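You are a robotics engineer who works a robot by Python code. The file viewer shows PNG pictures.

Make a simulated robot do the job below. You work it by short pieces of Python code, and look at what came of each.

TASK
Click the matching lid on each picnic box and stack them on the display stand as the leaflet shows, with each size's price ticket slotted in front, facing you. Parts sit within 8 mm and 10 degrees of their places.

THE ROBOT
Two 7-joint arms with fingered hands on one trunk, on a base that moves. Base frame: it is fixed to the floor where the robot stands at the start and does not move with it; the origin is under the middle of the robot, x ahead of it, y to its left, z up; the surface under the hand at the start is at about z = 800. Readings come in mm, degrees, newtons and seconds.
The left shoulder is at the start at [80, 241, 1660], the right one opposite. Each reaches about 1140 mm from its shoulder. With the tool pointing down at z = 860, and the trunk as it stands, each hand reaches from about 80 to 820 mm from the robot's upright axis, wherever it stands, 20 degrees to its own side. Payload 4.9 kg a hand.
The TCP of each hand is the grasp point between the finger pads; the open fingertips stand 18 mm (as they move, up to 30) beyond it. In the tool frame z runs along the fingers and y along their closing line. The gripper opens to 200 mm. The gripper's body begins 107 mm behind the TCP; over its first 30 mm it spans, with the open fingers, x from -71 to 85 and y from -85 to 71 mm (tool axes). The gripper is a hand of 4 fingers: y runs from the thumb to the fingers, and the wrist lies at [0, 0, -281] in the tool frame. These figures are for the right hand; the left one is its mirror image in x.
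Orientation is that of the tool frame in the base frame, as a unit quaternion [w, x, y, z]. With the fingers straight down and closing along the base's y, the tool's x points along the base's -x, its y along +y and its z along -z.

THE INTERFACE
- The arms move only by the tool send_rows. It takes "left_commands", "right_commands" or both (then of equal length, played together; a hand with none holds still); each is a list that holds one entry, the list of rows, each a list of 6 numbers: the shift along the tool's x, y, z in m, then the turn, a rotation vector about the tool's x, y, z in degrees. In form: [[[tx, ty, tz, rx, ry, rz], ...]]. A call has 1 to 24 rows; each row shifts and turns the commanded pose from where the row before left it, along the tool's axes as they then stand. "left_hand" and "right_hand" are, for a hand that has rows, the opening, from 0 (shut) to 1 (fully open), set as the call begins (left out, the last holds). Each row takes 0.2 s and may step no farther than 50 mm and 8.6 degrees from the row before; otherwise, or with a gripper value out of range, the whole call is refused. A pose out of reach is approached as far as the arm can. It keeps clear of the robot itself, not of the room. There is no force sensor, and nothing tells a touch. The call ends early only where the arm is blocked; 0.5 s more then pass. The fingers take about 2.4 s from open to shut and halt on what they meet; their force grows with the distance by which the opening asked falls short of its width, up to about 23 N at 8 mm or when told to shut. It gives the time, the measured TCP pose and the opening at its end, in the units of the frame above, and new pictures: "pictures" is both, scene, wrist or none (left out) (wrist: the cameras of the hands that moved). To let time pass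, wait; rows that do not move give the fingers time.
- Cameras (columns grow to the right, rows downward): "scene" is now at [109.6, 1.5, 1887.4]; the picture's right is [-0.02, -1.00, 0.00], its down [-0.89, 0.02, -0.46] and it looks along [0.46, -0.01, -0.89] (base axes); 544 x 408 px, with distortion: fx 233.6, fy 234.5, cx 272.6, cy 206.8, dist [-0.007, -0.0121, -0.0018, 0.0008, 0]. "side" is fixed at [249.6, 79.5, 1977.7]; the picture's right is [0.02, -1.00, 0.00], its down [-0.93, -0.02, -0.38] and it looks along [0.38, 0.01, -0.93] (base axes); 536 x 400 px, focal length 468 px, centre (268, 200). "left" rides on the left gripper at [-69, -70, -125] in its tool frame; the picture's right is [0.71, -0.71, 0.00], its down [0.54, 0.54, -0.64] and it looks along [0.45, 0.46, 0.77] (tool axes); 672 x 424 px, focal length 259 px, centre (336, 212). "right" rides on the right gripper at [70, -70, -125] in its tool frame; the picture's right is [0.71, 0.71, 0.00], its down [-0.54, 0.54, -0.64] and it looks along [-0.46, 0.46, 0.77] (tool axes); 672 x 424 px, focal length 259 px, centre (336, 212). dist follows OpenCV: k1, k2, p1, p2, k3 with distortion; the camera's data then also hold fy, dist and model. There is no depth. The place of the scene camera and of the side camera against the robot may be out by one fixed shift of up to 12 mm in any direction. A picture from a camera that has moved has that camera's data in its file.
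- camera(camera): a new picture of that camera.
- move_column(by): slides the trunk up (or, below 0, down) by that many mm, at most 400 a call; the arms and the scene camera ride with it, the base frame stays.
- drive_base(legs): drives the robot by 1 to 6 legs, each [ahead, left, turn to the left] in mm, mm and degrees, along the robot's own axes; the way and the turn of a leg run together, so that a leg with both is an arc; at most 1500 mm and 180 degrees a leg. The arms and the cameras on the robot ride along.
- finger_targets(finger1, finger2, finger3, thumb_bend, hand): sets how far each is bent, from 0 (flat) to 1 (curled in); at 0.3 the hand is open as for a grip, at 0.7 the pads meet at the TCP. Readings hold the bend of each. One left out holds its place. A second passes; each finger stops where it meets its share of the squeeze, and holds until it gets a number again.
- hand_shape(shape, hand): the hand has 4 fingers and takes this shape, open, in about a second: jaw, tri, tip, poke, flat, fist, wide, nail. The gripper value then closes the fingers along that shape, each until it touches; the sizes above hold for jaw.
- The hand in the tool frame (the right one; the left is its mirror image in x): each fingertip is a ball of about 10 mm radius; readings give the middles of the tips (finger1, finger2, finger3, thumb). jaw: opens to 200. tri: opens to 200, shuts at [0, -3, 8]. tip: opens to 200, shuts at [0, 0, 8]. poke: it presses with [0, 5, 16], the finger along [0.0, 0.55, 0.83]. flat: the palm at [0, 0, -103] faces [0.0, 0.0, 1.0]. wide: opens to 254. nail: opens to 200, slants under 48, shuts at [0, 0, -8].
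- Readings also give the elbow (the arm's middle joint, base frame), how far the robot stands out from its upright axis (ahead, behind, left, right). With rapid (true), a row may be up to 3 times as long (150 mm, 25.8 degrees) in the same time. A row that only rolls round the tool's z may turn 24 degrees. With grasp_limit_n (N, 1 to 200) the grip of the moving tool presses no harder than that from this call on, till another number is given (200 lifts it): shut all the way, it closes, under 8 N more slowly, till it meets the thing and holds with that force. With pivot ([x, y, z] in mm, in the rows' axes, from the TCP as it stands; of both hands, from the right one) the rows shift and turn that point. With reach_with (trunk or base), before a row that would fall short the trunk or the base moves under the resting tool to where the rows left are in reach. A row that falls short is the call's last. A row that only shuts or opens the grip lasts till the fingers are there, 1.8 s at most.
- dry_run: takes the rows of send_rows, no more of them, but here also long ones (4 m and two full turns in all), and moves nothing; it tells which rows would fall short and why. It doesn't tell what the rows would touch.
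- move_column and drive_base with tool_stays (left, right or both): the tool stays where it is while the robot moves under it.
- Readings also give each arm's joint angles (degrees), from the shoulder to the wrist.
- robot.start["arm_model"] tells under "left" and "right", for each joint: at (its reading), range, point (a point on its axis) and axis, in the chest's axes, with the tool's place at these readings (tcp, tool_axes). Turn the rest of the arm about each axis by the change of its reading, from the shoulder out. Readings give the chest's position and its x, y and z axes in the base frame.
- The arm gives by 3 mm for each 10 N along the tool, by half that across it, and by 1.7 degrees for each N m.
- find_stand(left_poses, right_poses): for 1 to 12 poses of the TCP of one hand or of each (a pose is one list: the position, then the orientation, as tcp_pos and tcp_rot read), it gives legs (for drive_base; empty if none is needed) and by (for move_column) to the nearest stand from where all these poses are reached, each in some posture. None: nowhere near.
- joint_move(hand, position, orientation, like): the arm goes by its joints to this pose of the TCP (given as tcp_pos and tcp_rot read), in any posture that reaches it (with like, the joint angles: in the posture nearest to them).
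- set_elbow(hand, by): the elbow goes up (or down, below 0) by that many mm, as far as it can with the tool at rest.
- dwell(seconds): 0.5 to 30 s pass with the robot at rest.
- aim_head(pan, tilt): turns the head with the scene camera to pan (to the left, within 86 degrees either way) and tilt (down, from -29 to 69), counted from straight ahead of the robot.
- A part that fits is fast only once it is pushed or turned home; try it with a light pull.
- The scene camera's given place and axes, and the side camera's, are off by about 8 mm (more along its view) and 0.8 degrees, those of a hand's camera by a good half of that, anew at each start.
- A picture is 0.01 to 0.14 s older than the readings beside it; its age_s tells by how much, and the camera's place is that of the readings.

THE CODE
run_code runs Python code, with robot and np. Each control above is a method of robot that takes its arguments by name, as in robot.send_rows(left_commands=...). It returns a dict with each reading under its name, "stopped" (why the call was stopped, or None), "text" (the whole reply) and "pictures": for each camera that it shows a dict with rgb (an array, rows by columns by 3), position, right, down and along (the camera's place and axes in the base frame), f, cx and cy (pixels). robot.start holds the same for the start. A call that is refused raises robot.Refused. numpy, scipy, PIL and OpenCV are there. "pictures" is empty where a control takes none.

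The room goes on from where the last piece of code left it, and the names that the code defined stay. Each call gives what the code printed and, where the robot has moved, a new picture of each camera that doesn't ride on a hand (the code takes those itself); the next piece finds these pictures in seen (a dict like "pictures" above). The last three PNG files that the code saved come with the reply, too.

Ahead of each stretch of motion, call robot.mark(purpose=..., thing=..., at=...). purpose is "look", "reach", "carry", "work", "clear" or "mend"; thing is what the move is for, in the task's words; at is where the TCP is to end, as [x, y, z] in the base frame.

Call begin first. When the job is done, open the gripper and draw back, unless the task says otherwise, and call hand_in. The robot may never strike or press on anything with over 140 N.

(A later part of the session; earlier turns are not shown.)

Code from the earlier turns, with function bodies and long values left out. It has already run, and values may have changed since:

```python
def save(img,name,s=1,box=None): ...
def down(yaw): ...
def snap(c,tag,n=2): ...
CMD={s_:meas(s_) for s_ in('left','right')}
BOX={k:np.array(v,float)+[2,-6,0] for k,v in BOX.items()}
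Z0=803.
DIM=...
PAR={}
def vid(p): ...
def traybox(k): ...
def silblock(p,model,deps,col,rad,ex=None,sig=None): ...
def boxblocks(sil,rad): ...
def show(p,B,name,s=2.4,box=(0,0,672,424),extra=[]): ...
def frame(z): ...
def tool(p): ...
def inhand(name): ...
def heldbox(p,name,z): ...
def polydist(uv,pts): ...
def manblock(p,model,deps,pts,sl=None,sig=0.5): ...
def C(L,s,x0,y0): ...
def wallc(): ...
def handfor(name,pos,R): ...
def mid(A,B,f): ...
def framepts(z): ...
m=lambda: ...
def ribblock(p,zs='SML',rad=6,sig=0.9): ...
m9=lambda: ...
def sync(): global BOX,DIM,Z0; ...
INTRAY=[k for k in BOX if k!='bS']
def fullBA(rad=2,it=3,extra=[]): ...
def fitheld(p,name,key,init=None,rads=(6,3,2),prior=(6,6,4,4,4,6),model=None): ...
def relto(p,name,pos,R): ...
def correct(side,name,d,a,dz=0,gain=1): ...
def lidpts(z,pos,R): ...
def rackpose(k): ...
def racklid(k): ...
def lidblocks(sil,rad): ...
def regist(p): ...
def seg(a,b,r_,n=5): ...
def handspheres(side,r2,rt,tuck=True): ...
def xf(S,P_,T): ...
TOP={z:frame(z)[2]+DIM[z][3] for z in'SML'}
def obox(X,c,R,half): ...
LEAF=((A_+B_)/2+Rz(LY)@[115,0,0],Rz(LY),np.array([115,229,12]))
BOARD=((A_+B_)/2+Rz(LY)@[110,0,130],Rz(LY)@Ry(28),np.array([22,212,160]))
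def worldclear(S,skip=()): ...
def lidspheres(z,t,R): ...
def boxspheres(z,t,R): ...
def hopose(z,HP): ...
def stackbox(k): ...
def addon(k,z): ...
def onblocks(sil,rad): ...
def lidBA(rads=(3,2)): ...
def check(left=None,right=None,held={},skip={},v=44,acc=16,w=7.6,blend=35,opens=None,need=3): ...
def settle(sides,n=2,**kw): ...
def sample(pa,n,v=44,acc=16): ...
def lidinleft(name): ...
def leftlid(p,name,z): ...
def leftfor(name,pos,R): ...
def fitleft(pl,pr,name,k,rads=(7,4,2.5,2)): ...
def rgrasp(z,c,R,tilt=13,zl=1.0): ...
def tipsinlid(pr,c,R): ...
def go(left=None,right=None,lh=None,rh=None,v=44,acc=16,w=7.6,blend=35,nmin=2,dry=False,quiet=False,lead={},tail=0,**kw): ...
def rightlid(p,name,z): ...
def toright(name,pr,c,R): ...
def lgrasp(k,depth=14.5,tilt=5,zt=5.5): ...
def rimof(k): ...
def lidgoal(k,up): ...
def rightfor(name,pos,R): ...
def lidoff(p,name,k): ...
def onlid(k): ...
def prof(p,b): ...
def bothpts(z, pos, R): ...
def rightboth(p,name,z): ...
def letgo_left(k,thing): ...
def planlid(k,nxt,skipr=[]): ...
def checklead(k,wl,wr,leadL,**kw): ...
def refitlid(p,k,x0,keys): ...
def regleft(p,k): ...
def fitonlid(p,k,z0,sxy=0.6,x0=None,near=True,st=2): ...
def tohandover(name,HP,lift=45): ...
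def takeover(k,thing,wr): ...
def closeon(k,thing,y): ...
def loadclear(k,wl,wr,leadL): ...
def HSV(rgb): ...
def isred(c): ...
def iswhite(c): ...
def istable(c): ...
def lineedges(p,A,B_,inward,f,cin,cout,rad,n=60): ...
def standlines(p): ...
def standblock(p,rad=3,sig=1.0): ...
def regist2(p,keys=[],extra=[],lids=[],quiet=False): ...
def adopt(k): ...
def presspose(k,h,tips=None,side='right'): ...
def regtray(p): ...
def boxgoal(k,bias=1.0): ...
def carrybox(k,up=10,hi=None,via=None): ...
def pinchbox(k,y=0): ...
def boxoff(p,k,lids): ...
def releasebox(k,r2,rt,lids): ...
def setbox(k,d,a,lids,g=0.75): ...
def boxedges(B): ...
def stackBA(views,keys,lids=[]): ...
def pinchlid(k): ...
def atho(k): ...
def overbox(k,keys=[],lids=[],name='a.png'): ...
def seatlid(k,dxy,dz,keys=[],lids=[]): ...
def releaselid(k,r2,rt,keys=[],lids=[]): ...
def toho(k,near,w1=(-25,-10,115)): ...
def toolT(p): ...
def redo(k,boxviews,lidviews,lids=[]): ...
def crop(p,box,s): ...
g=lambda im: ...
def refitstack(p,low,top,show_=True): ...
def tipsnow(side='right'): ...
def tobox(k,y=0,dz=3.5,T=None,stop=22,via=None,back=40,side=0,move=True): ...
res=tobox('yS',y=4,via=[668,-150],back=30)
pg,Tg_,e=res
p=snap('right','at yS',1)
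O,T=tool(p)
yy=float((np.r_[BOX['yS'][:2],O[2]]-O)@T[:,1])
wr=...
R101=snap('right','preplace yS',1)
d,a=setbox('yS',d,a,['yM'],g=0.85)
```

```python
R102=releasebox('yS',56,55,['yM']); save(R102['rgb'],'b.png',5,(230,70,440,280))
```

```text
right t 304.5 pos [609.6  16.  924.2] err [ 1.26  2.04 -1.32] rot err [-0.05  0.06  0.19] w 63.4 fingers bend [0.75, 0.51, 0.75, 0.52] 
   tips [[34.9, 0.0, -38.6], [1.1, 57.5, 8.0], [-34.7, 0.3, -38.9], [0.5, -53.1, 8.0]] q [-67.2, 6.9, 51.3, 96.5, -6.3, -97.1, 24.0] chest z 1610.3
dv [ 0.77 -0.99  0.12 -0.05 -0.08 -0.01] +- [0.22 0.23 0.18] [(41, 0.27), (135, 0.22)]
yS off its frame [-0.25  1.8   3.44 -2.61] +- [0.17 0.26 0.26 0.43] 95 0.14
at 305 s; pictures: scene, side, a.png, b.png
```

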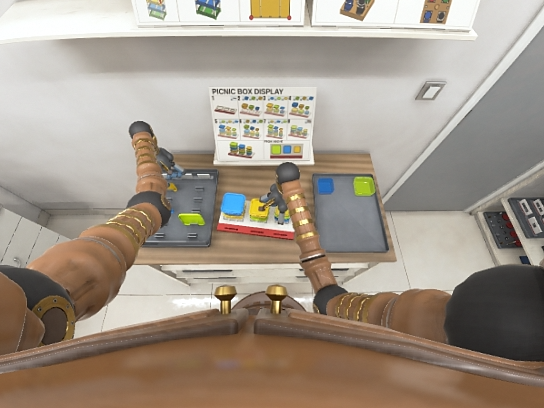

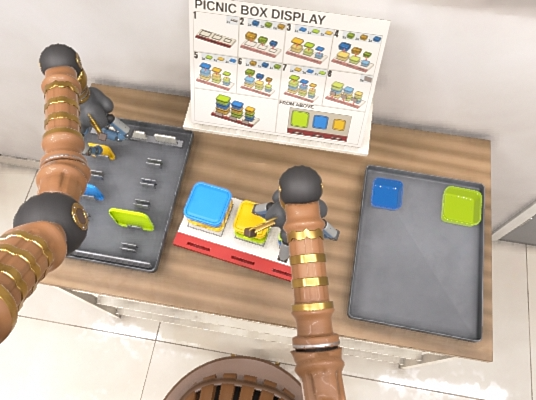

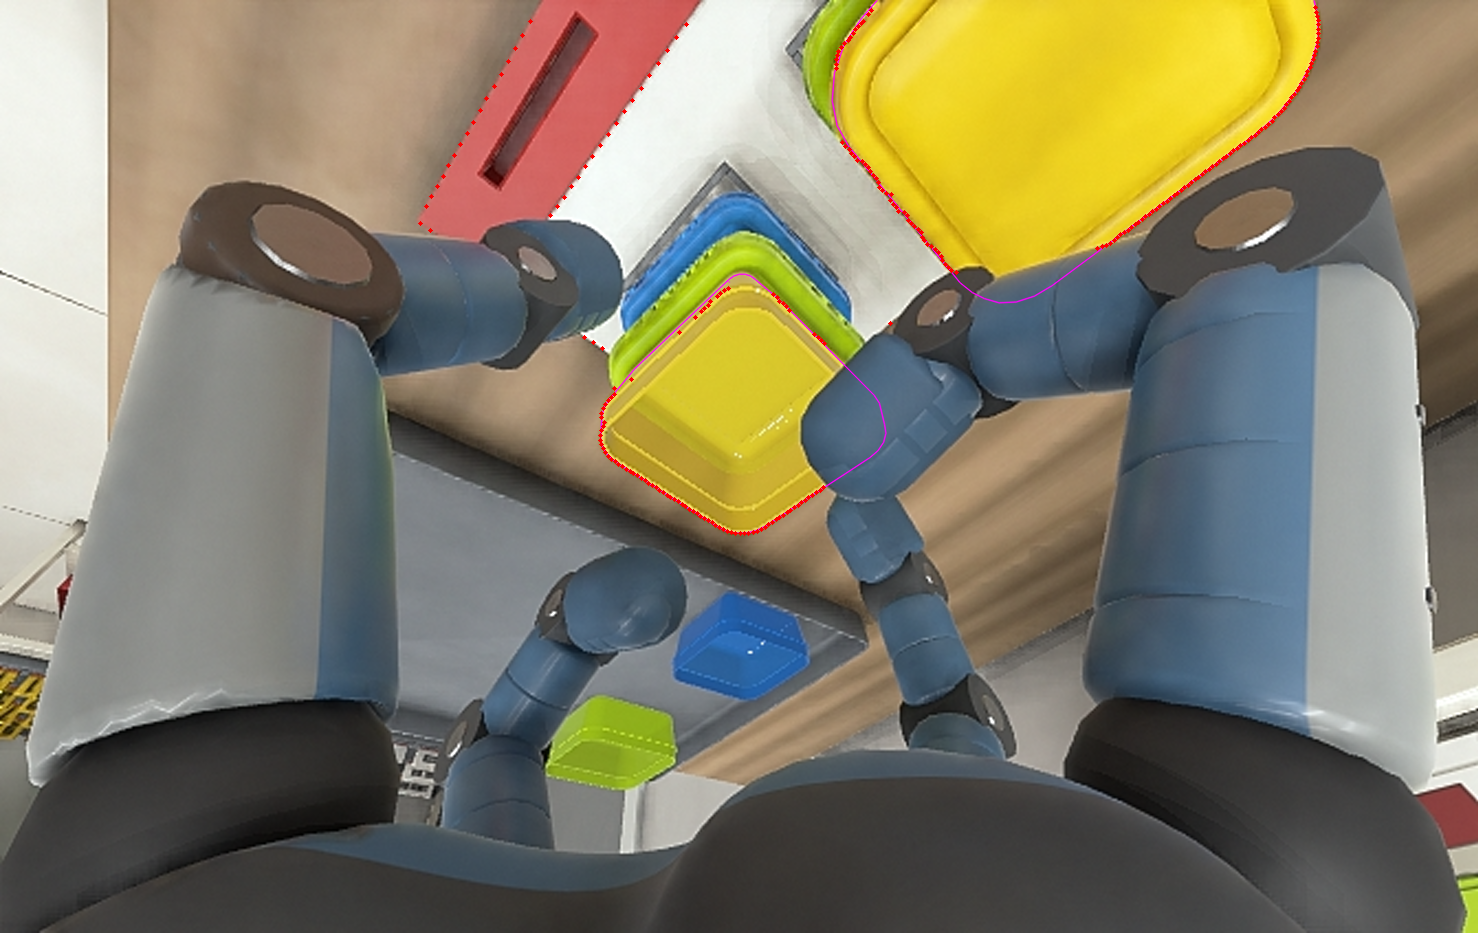

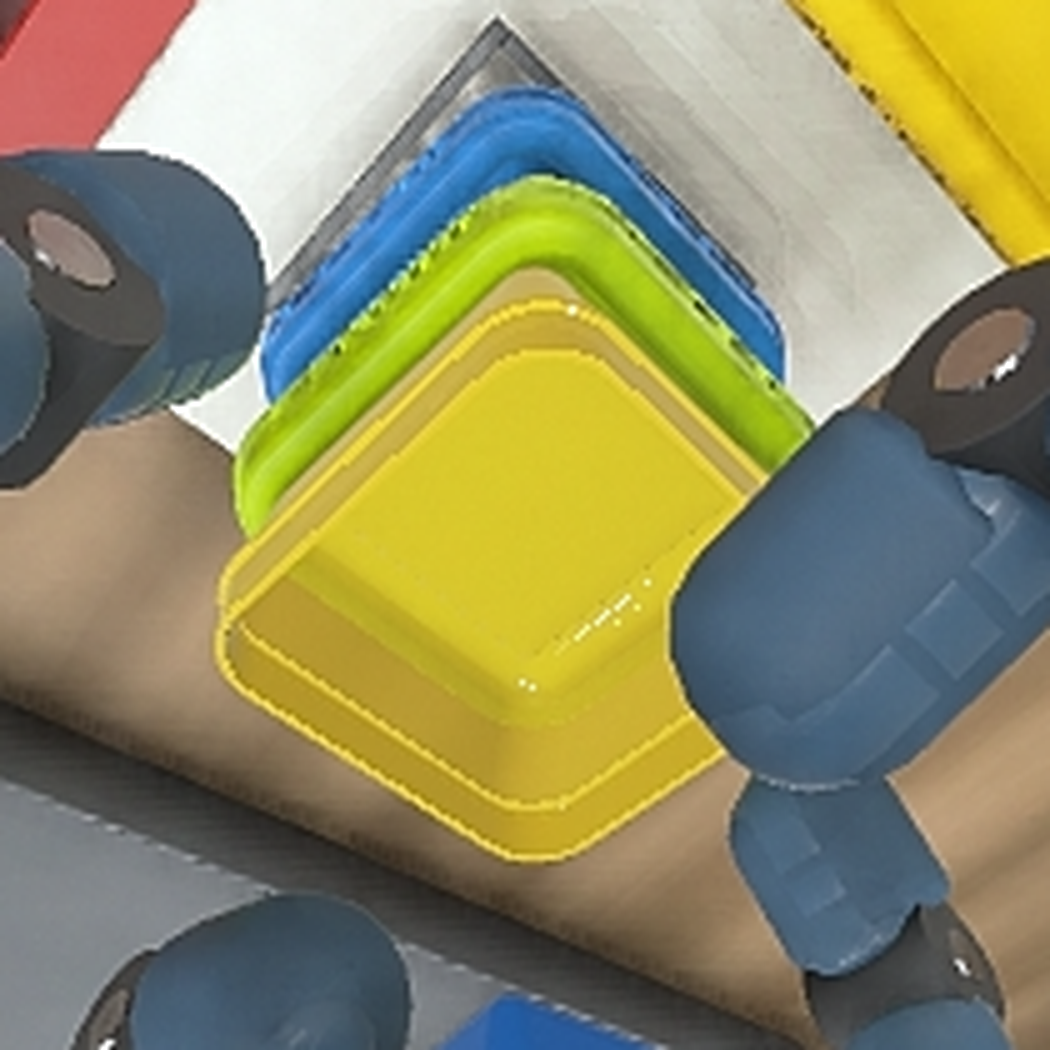

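```python
print(LEAF, BOARD)
k='bM'; b_=BOX[k]; rim=Z0+DIM['M'][3]; Tg_=down(b_[2]); pg=np.r_[b_[:2],rim+3.5]-3*Tg_[:,1]
for dz in(0,10,22,40,70,100):
    row=[]
    for dx,dy in((0,0),(5,0),(-20,0),(-40,0),(-40,20),(-60,30)):
        S=xf(handspheres('right',57.5,53),pg+[dx,dy,dz],Tg_); D=obox(S[:,:3],*LEAF)-S[:,3]; row.append((round(float(D.min())),((S[D.argmin(),:3]-pg-[dx,dy,dz])@Tg_).round().astype(int).tolist()))
    print(dz,row)
```

```text
(array([929.8 ,  46.79, 970.  ]), array([[ 0.99,  0.16,  0.  ],
       [-0.16,  0.99, -0.  ],
       [-0.  ,  0.  ,  1.  ]]), array([115, 229,  12])) (array([ 924.86,   47.58, 1100.  ]), array([[ 0.87,  0.16,  0.46],
       [-0.14,  0.99, -0.07],
       [-0.47,  0.  ,  0.88]]), array([ 22, 212, 160]))
0 [(16, [48, 0, -130]), (12, [48, 0, -130]), (25, [34, 34, -130]), (36, [34, 34, -130]), (23, [34, 34, -130]), (37, [34, 34, -130])]
10 [(16, [48, 0, -130]), (12, [48, 0, -130]), (25, [34, 34, -130]), (36, [34, 34, -130]), (23, [34, 34, -130]), (37, [34, 34, -130])]
22 [(17, [75, 0, -85]), (12, [75, 0, -85]), (27, [34, 34, -130]), (38, [34, 34, -130]), (25, [34, 34, -130]), (38, [34, 34, -130])]
40 [(15, [84, 0, -70]), (11, [84, 0, -70]), (34, [34, 34, -130]), (43, [34, 34, -130]), (32, [34, 34, -130]), (44, [34, 34, -130])]
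70 [(15, [93, 0, -55]), (10, [93, 0, -55]), (35, [93, 0, -55]), (54, [93, 0, -55]), (52, [34, 34, -130]), (50, [0, 86, -50])]
100 [(16, [75, 0, -40]), (11, [75, 0, -40]), (35, [84, 0, -48]), (55, [84, 0, -48]), (57, [0, 72, -14]), (51, [0, 84, -45])]
at 305 s; pictures: none, as the robot has not moved
```

```python
res=tobox('bM',y=4,via=[650,-170],back=42); print(res)
```

```text
11 rows {'right': (11.5, 'box_bM', 11), 'hands': (369.3, '((92), (57))', 1)}
12 rows: in reach
right t 308.1 pos [ 739.9 -233.6  865.2] err [1.53 2.83 0.34] rot err [-0.26 -0.22  0.31] w 64.8 fingers bend [0.75, 0.51, 0.75, 0.52] 
   tips [[34.9, 0.0, -38.6], [1.1, 57.5, 8.0], [-34.7, 0.3, -38.9], [0.3, -54.9, 7.8]] q [-21.1, 33.1, 49.5, 57.4, -24.9, -80.8, -19.4] chest z 1610.7
dv [-1.15  0.21  0.68  0.02  0.03  0.03] [(150, 0.12), (67, 0.12)] tool-cmd [0.92 2.65 2.  ]
(array([ 738.37, -236.43,  842.86]), array([[ 0.17,  0.98,  0.  ],
       [ 0.98, -0.17,  0.  ],
       [ 0.  ,  0.  , -1.  ]]), array([0.92, 2.65, 2.  ]))
at 308 s; pictures: scene, side, b.png
```

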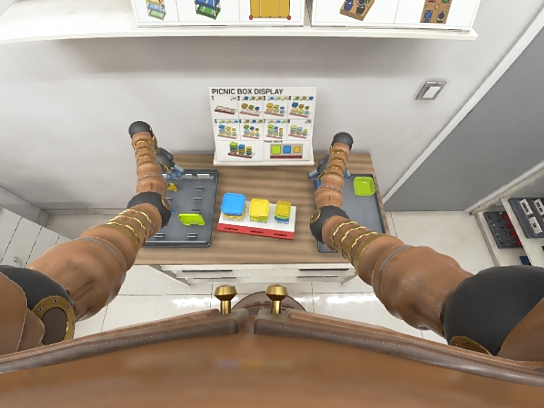

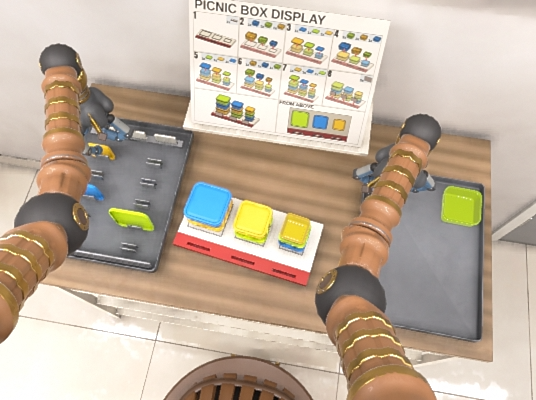

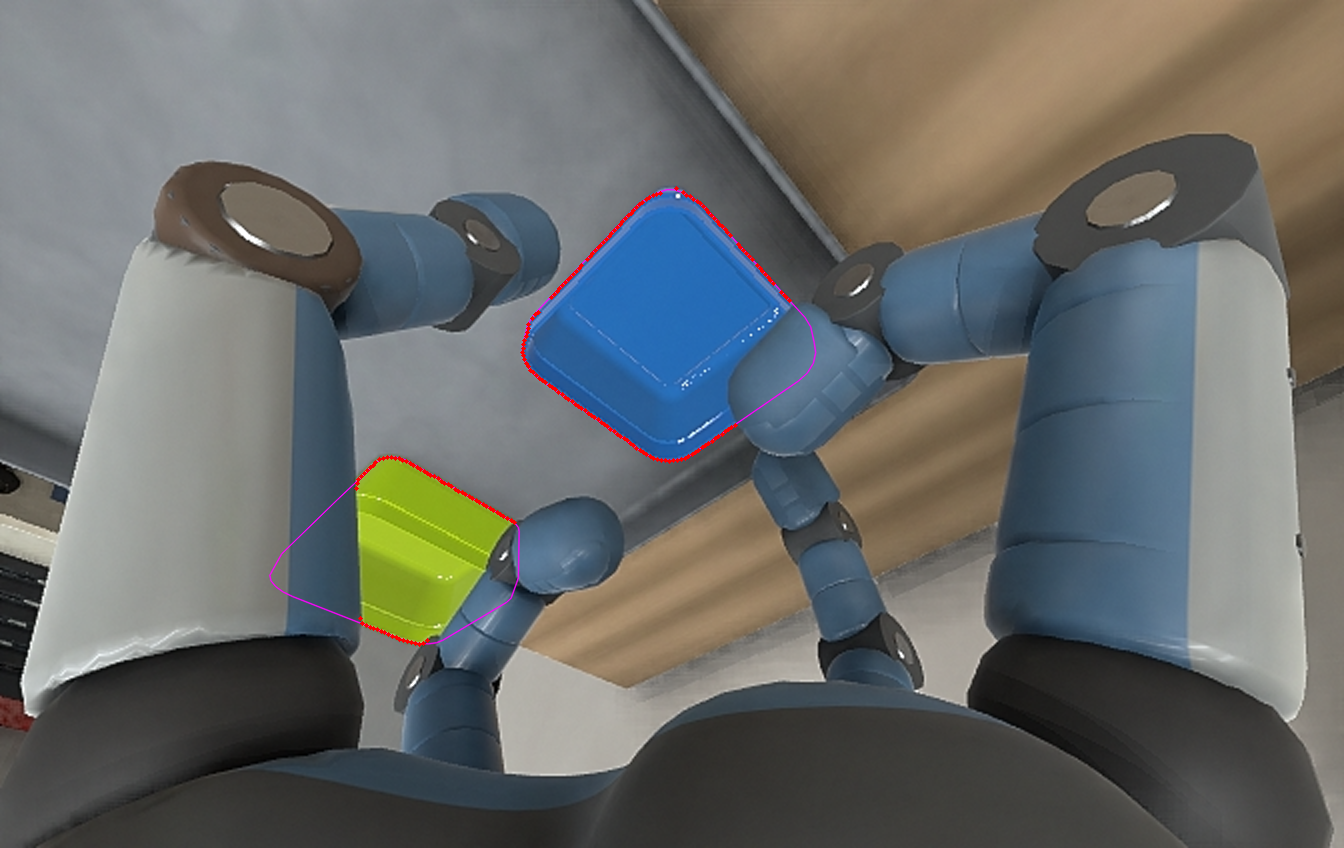

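```python
def grabbox(k,res):
    pg,Tg_,e=res
    go(right=[(pg-e*[0.7,0.7,0.4],Tg_)],acc=8,tail=1)
    p=snap('right','at '+k,1); B,e2=regtray(p); O,T=tool(p); v=(np.r_[BOX[k][:2],Z0+DIM[k[1]][3]]-O)@T; print('box in tool',v.round(1))
    return abs(v[1])<9 and pinchbox(k,float(v[1]))
def carry2(k,vias,up=10,lift=45):
    pos,R=boxgoal(k); Pp,Tp=handfor('h_'+k,pos+[0,0,up],R); p0,T0=CMD['right']; t,Ro=inhand('h_'+k)
    hi=max(max([TOP[z] for z in 'SML'[:'SML'.index(k[1])+1]])+t[2]+22,Pp[2]+10); n=len(vias)
    wr=[(p0+[0,0,lift],T0)]+[(np.r_[v[:2],hi+v[2]],mid(T0,Tp,(i+1)/(n+1))) for i,v in enumerate(vias)]+[(np.r_[Pp[:2],hi],Tp),(Pp,Tp)]
    if k in INTRAY: INTRAY.remove(k)
    ok=check(right=wr,held={'right':boxspheres(k[1],t,Ro)},blend=24,need=6) and go(right=wr,blend=24,dry=True)
    return ok,wr
if grabbox('bM',res):
    ok,wr=carry2('bM',[(670,-205,-45),(640,-110,0)]); print(ok,[w[0] for w in wr])
```

```text
right t 309.1 pos [ 739.1 -237.2  842.1] err [1.37 1.08 0.04] rot err [-0.26 -0.22  0.4 ] w 64.8 fingers bend [0.75, 0.51, 0.75, 0.52] 
   tips [[34.9, 0.0, -38.6], [1.1, 57.5, 8.0], [-34.7, 0.3, -38.9], [0.3, -54.9, 7.8]] q [-18.8, 33.7, 48.9, 52.2, -25.5, -76.8, -19.1] chest z 1610.7
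dv [ 0.54 -0.15 -0.49  0.07 -0.03 -0.04] [(163, 0.12), (53, 0.11)] tool-cmd [ 2.38  1.02 -0.03]
box in tool [0.5 2.2 2.7]
right t 310.4 pos [ 739.2 -237.3  842.2] err [1.47 0.98 0.14] rot err [-0.26 -0.22  0.31] w 58.0 fingers bend [0.75, 0.55, 0.75, 0.55] 
   tips [[34.9, 0.0, -38.6], [-0.1, 46.7, 8.9], [-34.7, 0.3, -38.9], [0.0, -45.0, 8.7]] q [-18.7, 33.8, 48.9, 52.2, -25.5, -76.8, -19.0] chest z 1610.7
h_bM [ 0.39 -0.45 39.43  0.49 -0.11  0.25] +- [0.52 0.23 0.54 0.3  0.68 0.19] n 142 med res 0.01
half width 45.85 want 45.84370328011381
14 rows {'right': (18.2, 'leaflet', 0.5), 'hands': (258.8, '((92), (57))', 13), 'right load': (9.1, 'stackM', 14)}
14 rows: in reach
True [array([ 737.73, -238.28,  887.06]), array([ 670.  , -205.  ,  937.75]), array([ 640.  , -110.  ,  982.75]), array([645.47, 116.4 , 982.75]), array([645.47, 116.4 , 946.29])]
at 310 s; pictures: scene, side, a.png
```

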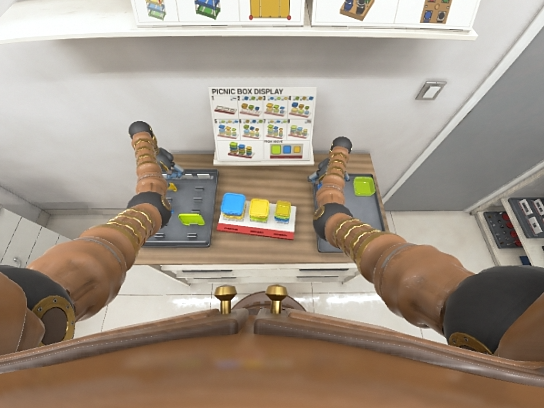

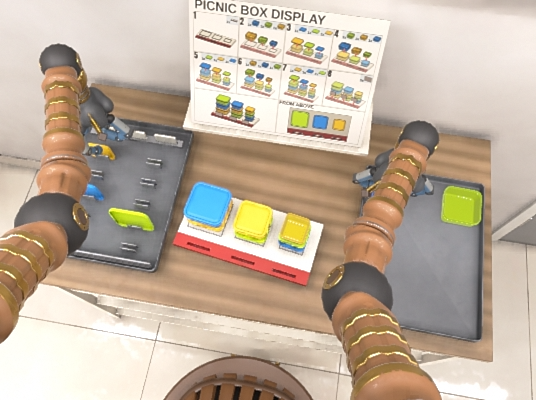

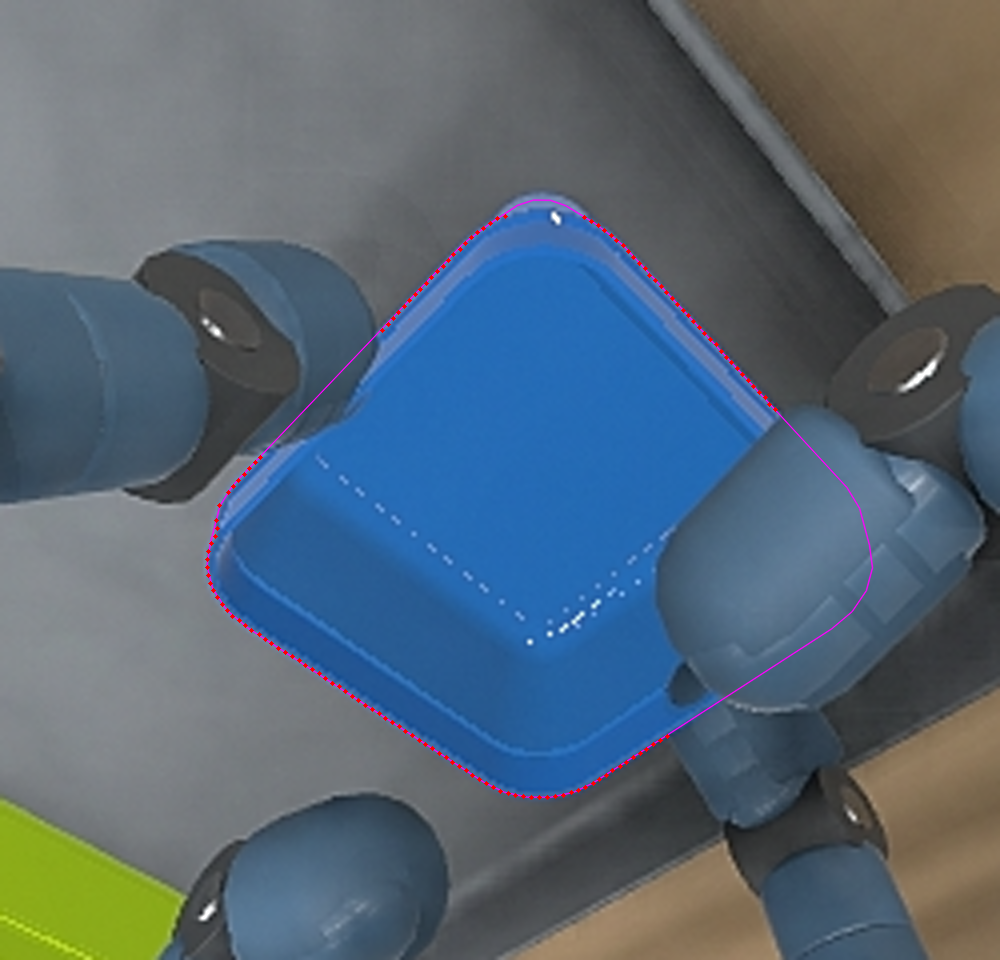

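```python
robot.mark(purpose='carry',thing='blue middle picnic box',at=(wr[-1][0]-[0,0,10]).round().tolist())
go(right=wr,blend=24,tail=2)
R103=snap('right','preplace bM',1); d,a=boxoff(R103,'bM',['bL','gM'])
if np.abs(a).max()<3.5 and np.linalg.norm(d[:2])<8:
    d,a=setbox('bM',d,a,['bL','gM'],g=0.85)
    if np.linalg.norm(d[:2])<2.5 and d[2]<1.8:
        R104=releasebox('bM',63,62,['bL','gM'])
```

```text
right t 314.2 pos [647.  119.6 945.8] err [ 1.53  3.2  -0.49] rot err [-0.29 -0.02  0.13] w 54.9 fingers bend [0.75, 0.54, 0.75, 0.57] 
   tips [[34.9, 0.0, -38.6], [0.0, 48.8, 10.0], [-34.7, 0.3, -38.9], [0.4, -41.4, 6.4]] q [-68.1, 20.7, 51.3, 86.6, -16.6, -98.8, 23.0] chest z 1611.0
dv [ 0.78  0.97 -0.84 -0.06 -0.02  0.13] +- [0.24 0.22 0.19] [(59, 0.3), (147, 0.29), (53, 0.41)]
h_bM [-1.08  0.25 37.4   4.18 -0.69 -0.02] +- [0.56 0.21 0.6  0.48 0.77 0.46] n 117 med res 0.1
held - goal [ 3.27  3.34 11.63] [0.08 3.8  0.7 ] tool-cmd [ 3.1   5.24 -0.41]
at 314 s; pictures: scene, side, a.png
```

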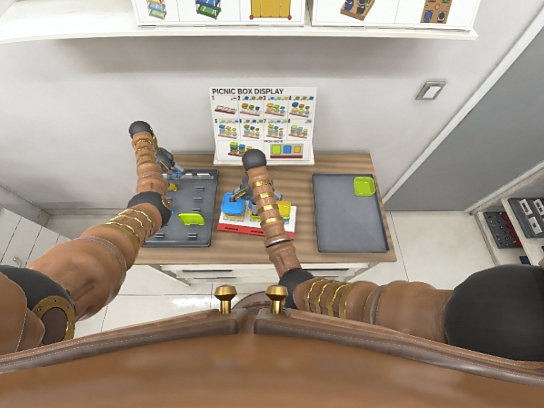

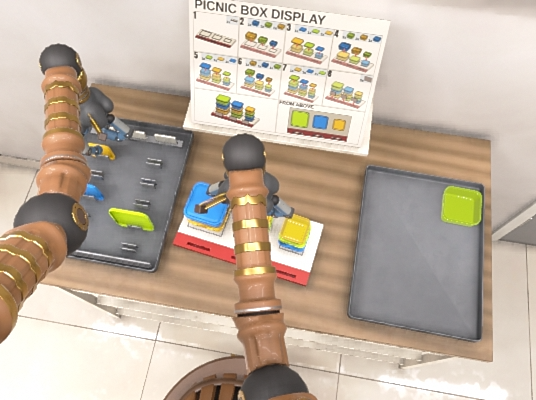

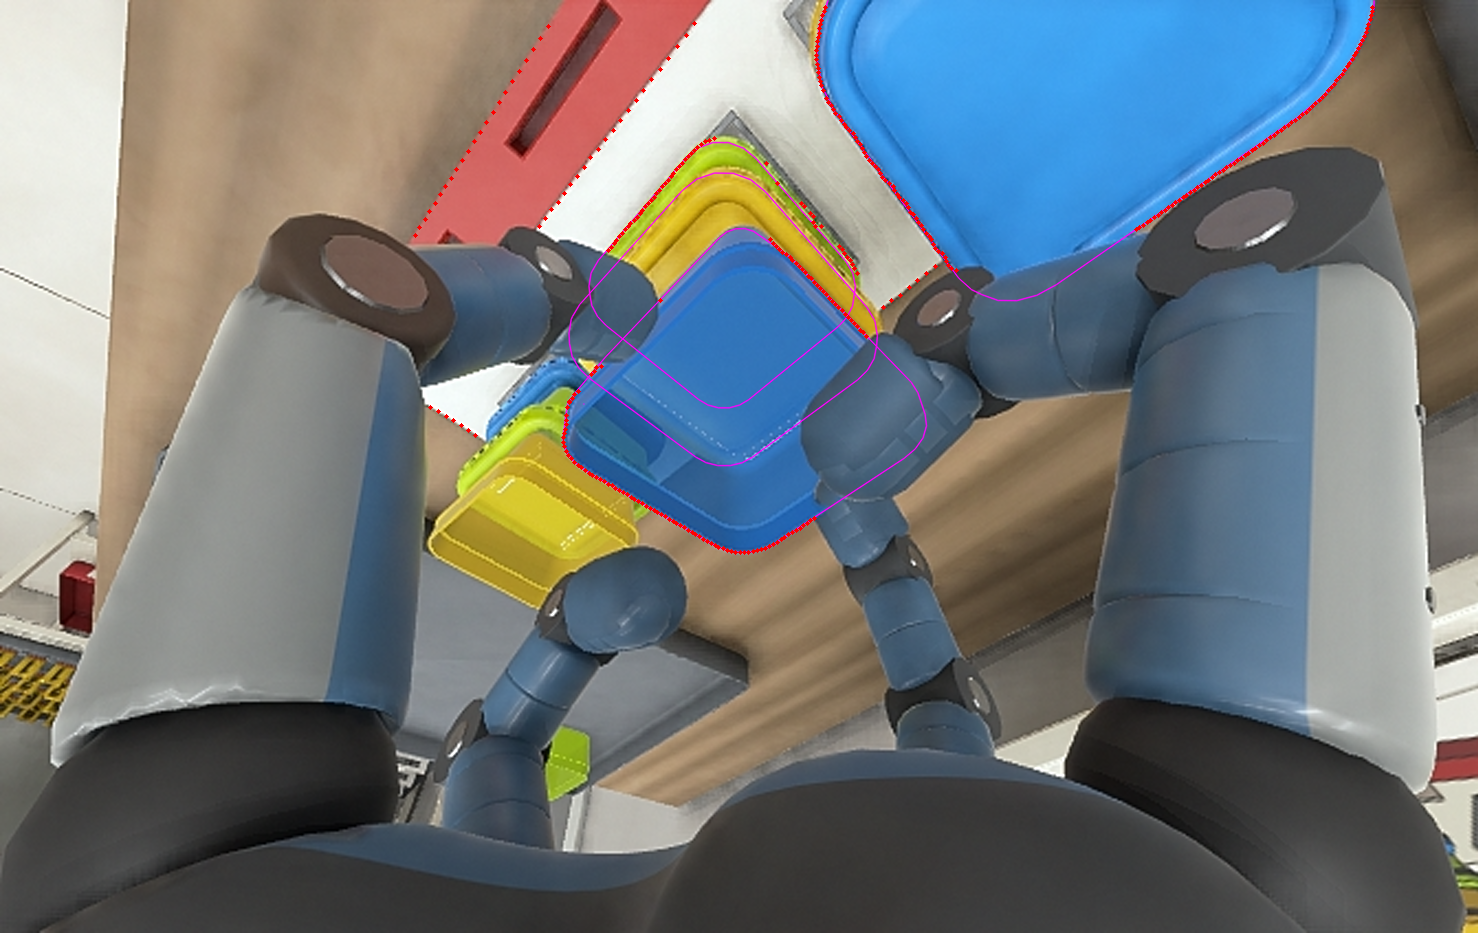

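```python
PAR[vid(R103)][:]=0; d0,a0=boxoff(R103,'bM',[]); d=(d+d0)/2
d,a=setbox('bM',d,a,['bL'],g=0.85)
if np.linalg.norm(d[:2])<2.5 and d[2]<1.8:
    R104=releasebox('bM',63,62,['bL'])
```

```text
dv [ 0.54 -0.39 -0.65 -0.03 -0.03  0.05] +- [0.36 0.51 0.5 ] [(60, 0.28)]
h_bM [ 0.33  0.08 37.45  4.36 -0.72 -0.  ] +- [0.56 0.21 0.6  0.47 0.77 0.45] n 117 med res 0.06
held - goal [ 2.93  2.08 11.89] [0.17 3.94 0.55] tool-cmd [ 2.49  2.53 -0.1 ]
right t 315.3 pos [642.5 115.3 932.9] err [ 1.9   1.13 -1.13] rot err [-0.3   0.05  0.25] w 54.9 fingers bend [0.75, 0.54, 0.75, 0.57] 
   tips [[34.9, 0.0, -38.6], [0.0, 48.8, 10.0], [-34.7, 0.3, -38.9], [0.4, -41.4, 6.4]] q [-70.7, 17.1, 51.6, 88.6, -14.5, -95.2, 25.7] chest z 1611.1
dv [ 0.76  1.6  -0.16  0.02 -0.01  0.09] +- [0.23 0.22 0.21] [(55, 0.21), (111, 0.19)]
h_bM [-1.44  0.68 37.06  4.44 -0.44  0.33] +- [0.55 0.21 0.59 0.51 0.77 0.48] n 113 med res 0.11
held - goal [ 1.19  0.53 -0.02] [ 0.51  0.47 -0.4 ] tool-cmd [ 3.34  5.08 -0.25]
right t 316.3 pos [642.5 115.1 932.5] err [ 1.9   0.93 -1.53] rot err [-0.28  0.21  0.25] w 70.2 fingers bend [0.75, 0.48, 0.75, 0.49] 
   tips [[34.9, 0.0, -38.6], [0.0, 64.6, 7.9], [-34.7, 0.3, -38.9], [0.3, -62.3, 8.3]] q [-70.7, 17.2, 51.6, 88.6, -14.5, -95.2, 25.7] chest z 1611.0
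dv [ 0.72  1.33  0.27 -0.06  0.03  0.12] +- [0.26 0.24 0.19] [(65, 0.25), (86, 0.54)]
bM off its frame [-1.35  0.65  3.92 -0.18] +- [0.09 0.12 0.16 0.23] 158 0.22
at 316 s; pictures: scene, side, a.png
```

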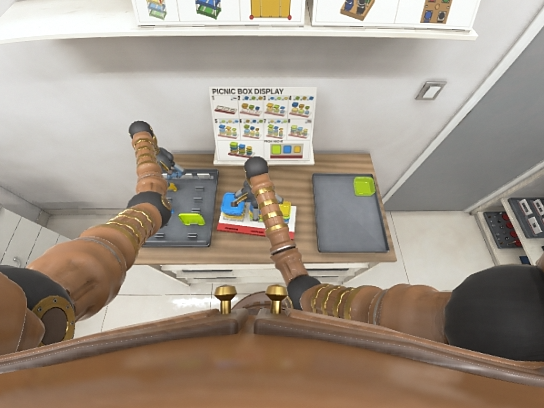

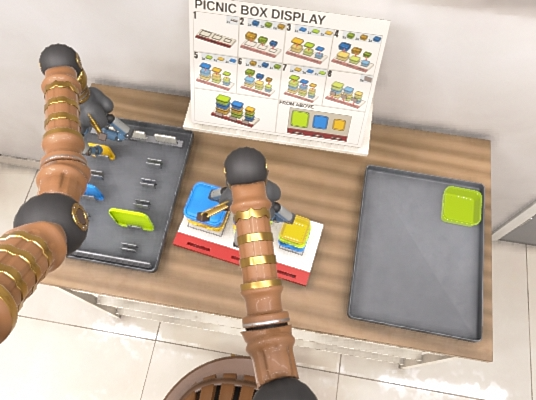

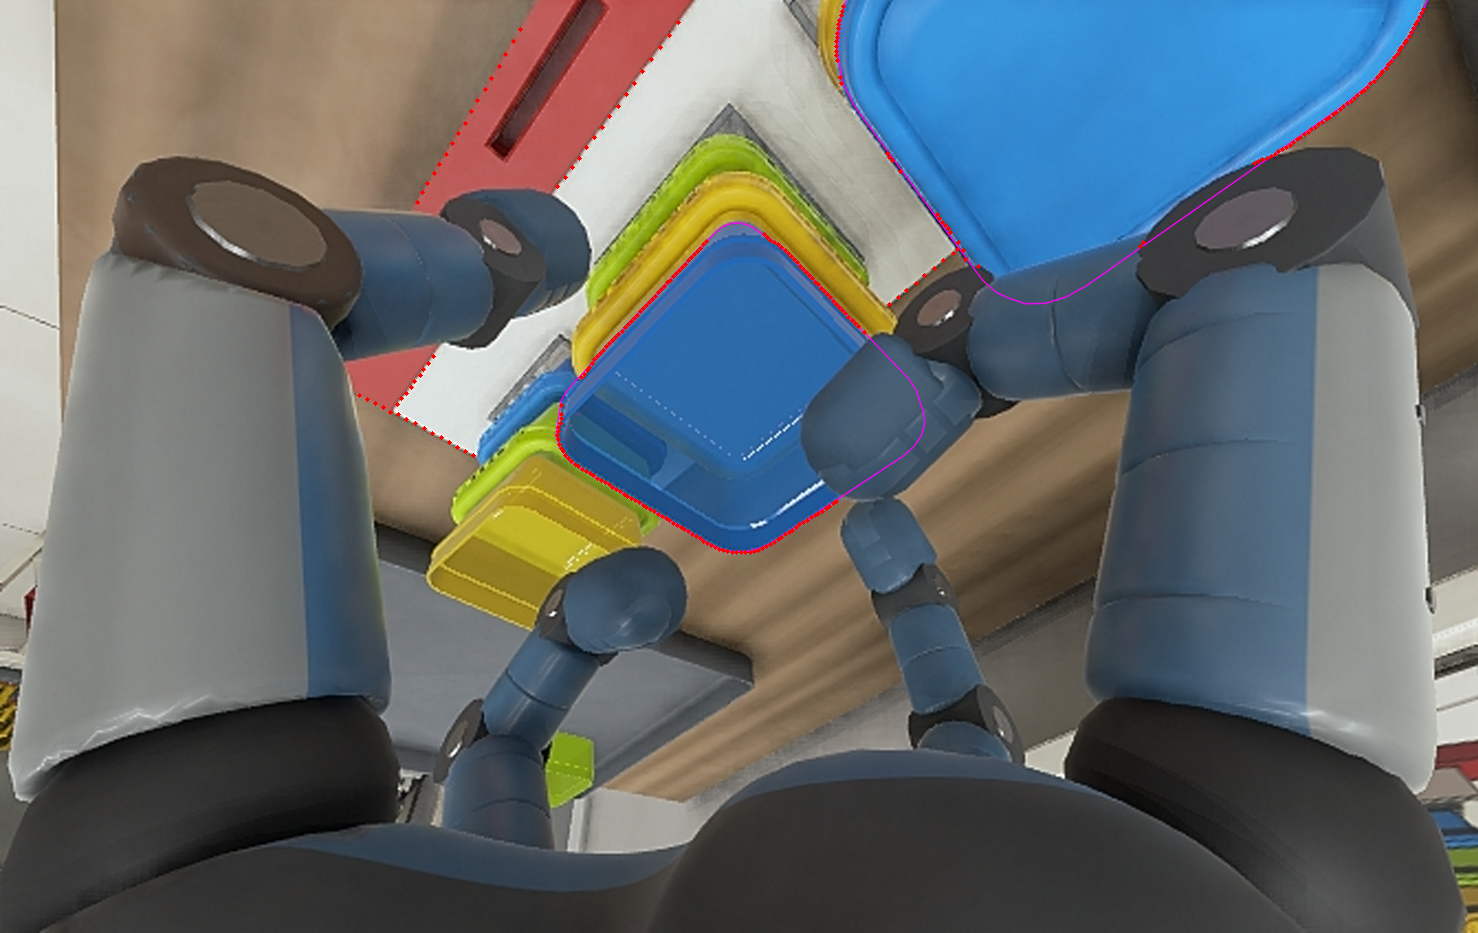

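```python
res=tobox('gL',y=2,via=[652,-150],back=40); print(res)
if res and np.abs(res[2]).max()<8 and grabbox('gL',res):
    ok,wr=carry2('gL',[(680,-300,-50),(645,-120,0),(650,100,0)]); print(ok,[w[0] for w in wr])
```

```text
16 rows {'right': (12.2, 'box_gL', 16), 'hands': (265.0, '((92), (57))', 1)}
17 rows: in reach
right t 320.9 pos [ 708.4 -429.2  868.9] err [2.77 0.08 0.4 ] rot err [-0.36 -0.29  0.35] w 70.3 fingers bend [0.75, 0.48, 0.75, 0.49] 
   tips [[34.9, 0.0, -38.6], [0.0, 64.6, 7.9], [-34.7, 0.3, -38.9], [0.3, -62.3, 8.3]] q [2.9, 41.0, 47.3, 42.8, -29.8, -74.8, -31.8] chest z 1610.5
dv [ 0.47 -0.62  0.21 -0.03 -0.01 -0.13] [(199, 0.32)] tool-cmd [ 5.24 -1.65 -0.05]
(array([ 705.63, -429.28,  846.5 ]), array([[ 0.21,  0.98,  0.  ],
       [ 0.98, -0.21,  0.  ],
       [ 0.  ,  0.  , -1.  ]]), array([ 5.24, -1.65, -0.05]))
right t 322.0 pos [ 706.2 -430.   847.6] err [ 4.24 -1.88  1.08] rot err [-0.27 -0.22  0.28] w 70.3 fingers bend [0.75, 0.48, 0.75, 0.49] 
   tips [[34.9, 0.0, -38.6], [0.0, 64.6, 7.9], [-34.7, 0.3, -38.9], [0.3, -62.3, 8.3]] q [4.8, 41.3, 46.7, 38.1, -30.3, -71.2, -30.8] chest z 1610.5
dv [ 0.98 -0.91 -0.1  -0.03 -0.03 -0.13] [(213, 0.18)] tool-cmd [ 5.71 -1.3  -0.08]
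box in tool [-0.3 -0.   3.4]
right t 323.2 pos [ 706.1 -429.8  848. ] err [ 4.14 -1.68  1.48] rot err [-0.34 -0.13  0.35] w 66.3 fingers bend [0.75, 0.53, 0.75, 0.52] 
   tips [[34.9, 0.0, -38.6], [0.2, 51.2, 9.5], [-34.7, 0.3, -38.9], [0.0, -56.2, 8.4]] q [4.8, 41.4, 46.7, 38.0, -30.4, -71.3, -30.8] chest z 1610.5
h_gL [-1.23 -2.96 44.14 -0.19  0.08 -0.37] +- [0.34 0.15 0.37 0.21 0.43 0.13] n 195 med res 0.02
half width 53.7 want 53.740565915026814
20 rows {'right': (32.8, 'table', 0.5), 'hands': (136.1, '((92), (57))', 19), 'right load': (9.1, 'stackL', 20)}
20 rows: in reach
True [array([ 701.96, -428.12,  891.52]), array([ 680.  , -300.  ,  949.69]), array([ 645.  , -120.  ,  999.69]), array([650.  , 100.  , 999.69]), array([684.9 , 232.58, 999.69]), array([684.9 , 232.58, 958.58])]
at 323 s; pictures: scene, side, b.png, a.png
```

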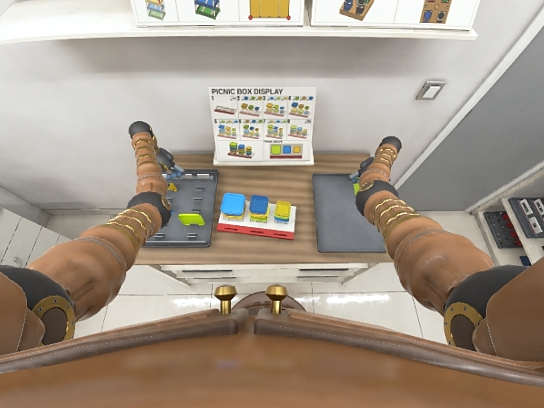

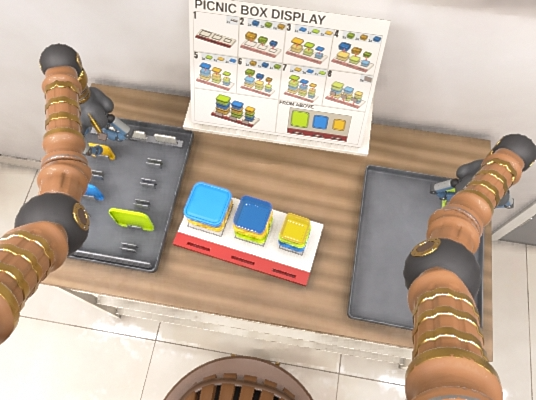

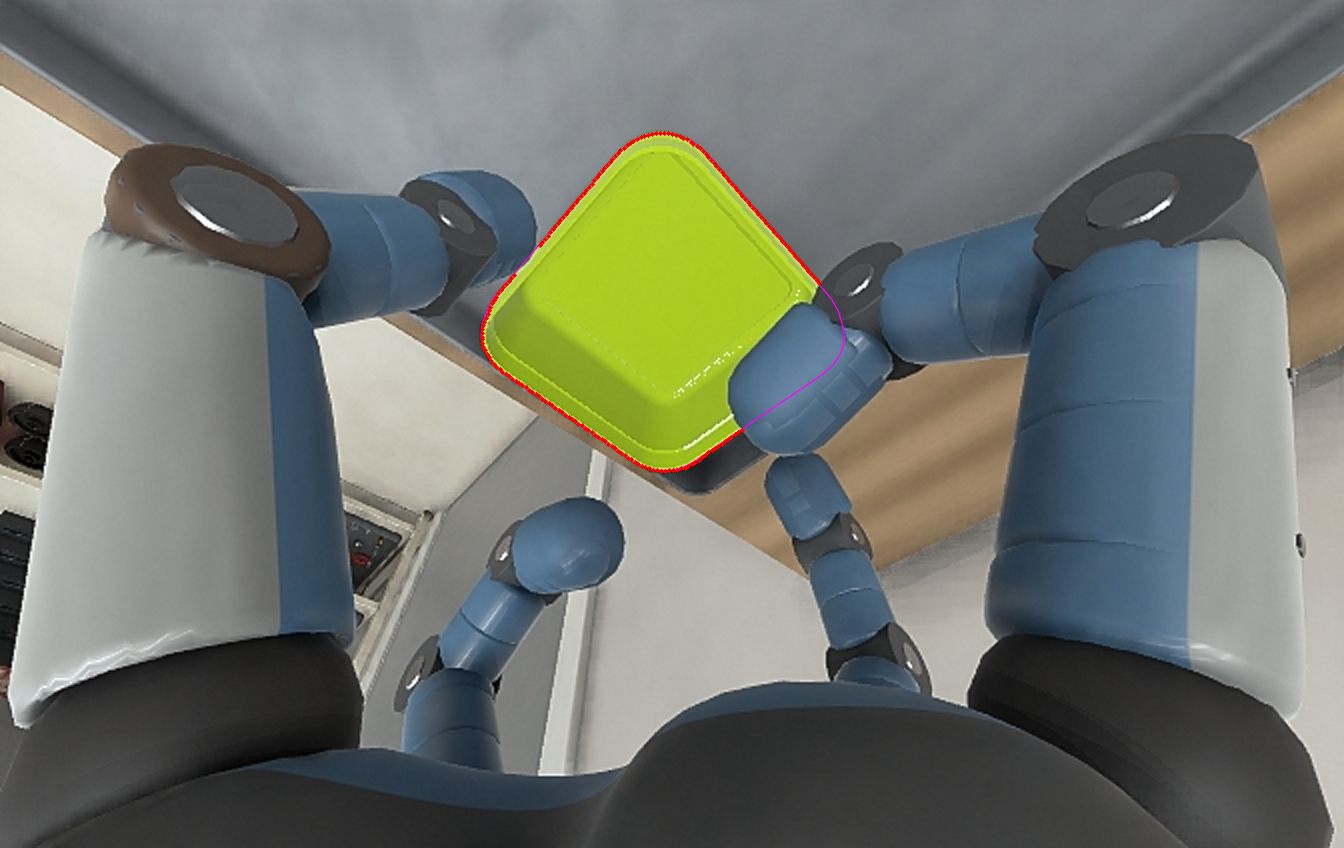

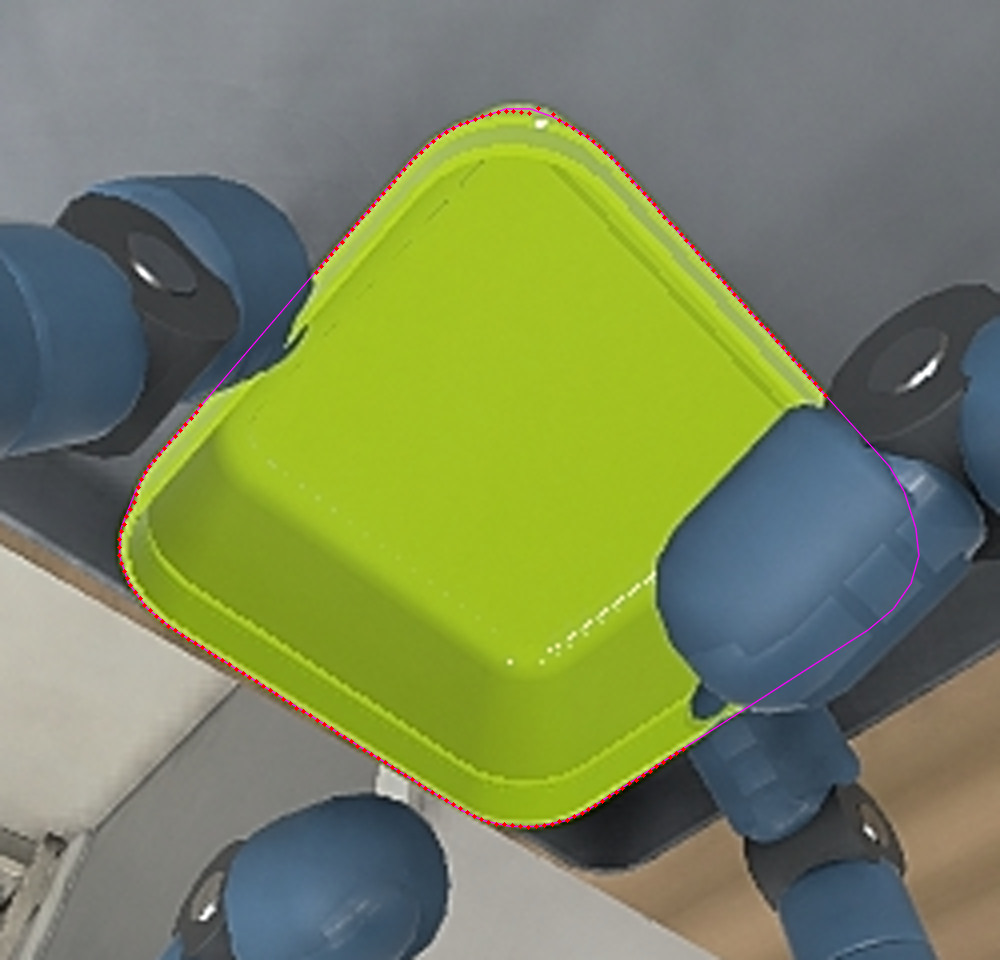

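```python
robot.mark(purpose='carry',thing='green large picnic box',at=(wr[-1][0]-[0,0,10]).round().tolist())
go(right=wr,blend=24,tail=2)
R105=snap('right','preplace gL',1); d,a=boxoff(R105,'gL',['bL'])
if np.abs(a).max()<5 and np.linalg.norm(d[:2])<8 and 5<d[2]<15:
    d,a=setbox('gL',d,a,['bL'],g=0.85)
    if np.linalg.norm(d[:2])<2.5 and d[2]<1.8:
        R106=releasebox('gL',59,63,['bL'])
```

```text
right t 328.6 pos [686.8 235.8 957.3] err [ 1.9   3.22 -1.28] rot err [-0.49 -0.29  0.1 ] w 64.6 fingers bend [0.75, 0.53, 0.75, 0.52] 
   tips [[34.9, 0.0, -38.6], [0.4, 51.5, 8.7], [-34.7, 0.3, -38.9], [0.0, -54.5, 7.9]] q [-66.0, 33.3, 47.5, 70.2, -24.4, -93.6, 29.6] chest z 1610.0
dv [ 0.64  0.05 -0.69 -0.03 -0.04  0.05] +- [0.23 0.24 0.47] [(82, 0.19), (100, 0.01)]
h_gL [-0.91 -2.93 42.63  0.78  0.78 -0.21] +- [0.29 0.14 0.33 0.21 0.38 0.15] n 168 med res 0.02
held - goal [4.01 3.47 9.48] [ 0.39  0.45 -0.01] tool-cmd [ 3.67  3.61 -2.01]
right t 329.5 pos [682.2 231.9 949.3] err [1.   2.01 0.58] rot err [-0.21 -0.37  0.09] w 64.8 fingers bend [0.75, 0.53, 0.75, 0.52] 
   tips [[34.9, 0.0, -38.6], [0.4, 51.5, 8.7], [-34.7, 0.3, -38.9], [0.0, -54.5, 7.9]] q [-66.6, 32.0, 47.7, 70.7, -23.9, -92.7, 30.0] chest z 1610.0
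dv [ 0.47 -0.9  -0.19 -0.04 -0.04  0.03] +- [0.23 0.24 0.51] [(55, 0.2), (100, 0.02)]
h_gL [ 0.44 -3.01 42.61  0.77  1.05 -0.29] +- [0.29 0.15 0.34 0.21 0.37 0.16] n 171 med res 0.03
held - goal [-0.24 -0.03  0.42] [ 0.47 -0.12  0.06] tool-cmd [ 2.45  1.62 -1.2 ]
right t 330.4 pos [682.7 232.2 947.4] err [ 1.5   2.31 -1.32] rot err [-0.18 -0.21  0.09] w 73.0 fingers bend [0.75, 0.5, 0.75, 0.47] 
   tips [[34.9, 0.0, -38.6], [-0.3, 60.0, 9.0], [-34.7, 0.3, -38.9], [0.2, -65.7, 7.9]] q [-66.6, 32.0, 47.7, 70.6, -23.9, -92.6, 30.0] chest z 1610.0
dv [ 0.61  1.16 -0.52  0.05 -0.03  0.02] +- [0.22 0.23 0.51] [(62, 0.09), (122, 0.02)]
gL off its frame [-2.33 -0.28  4.11  0.05] +- [0.07 0.07 0.13 0.15] 195 0.02
at 330 s; pictures: scene, side, a.png
```

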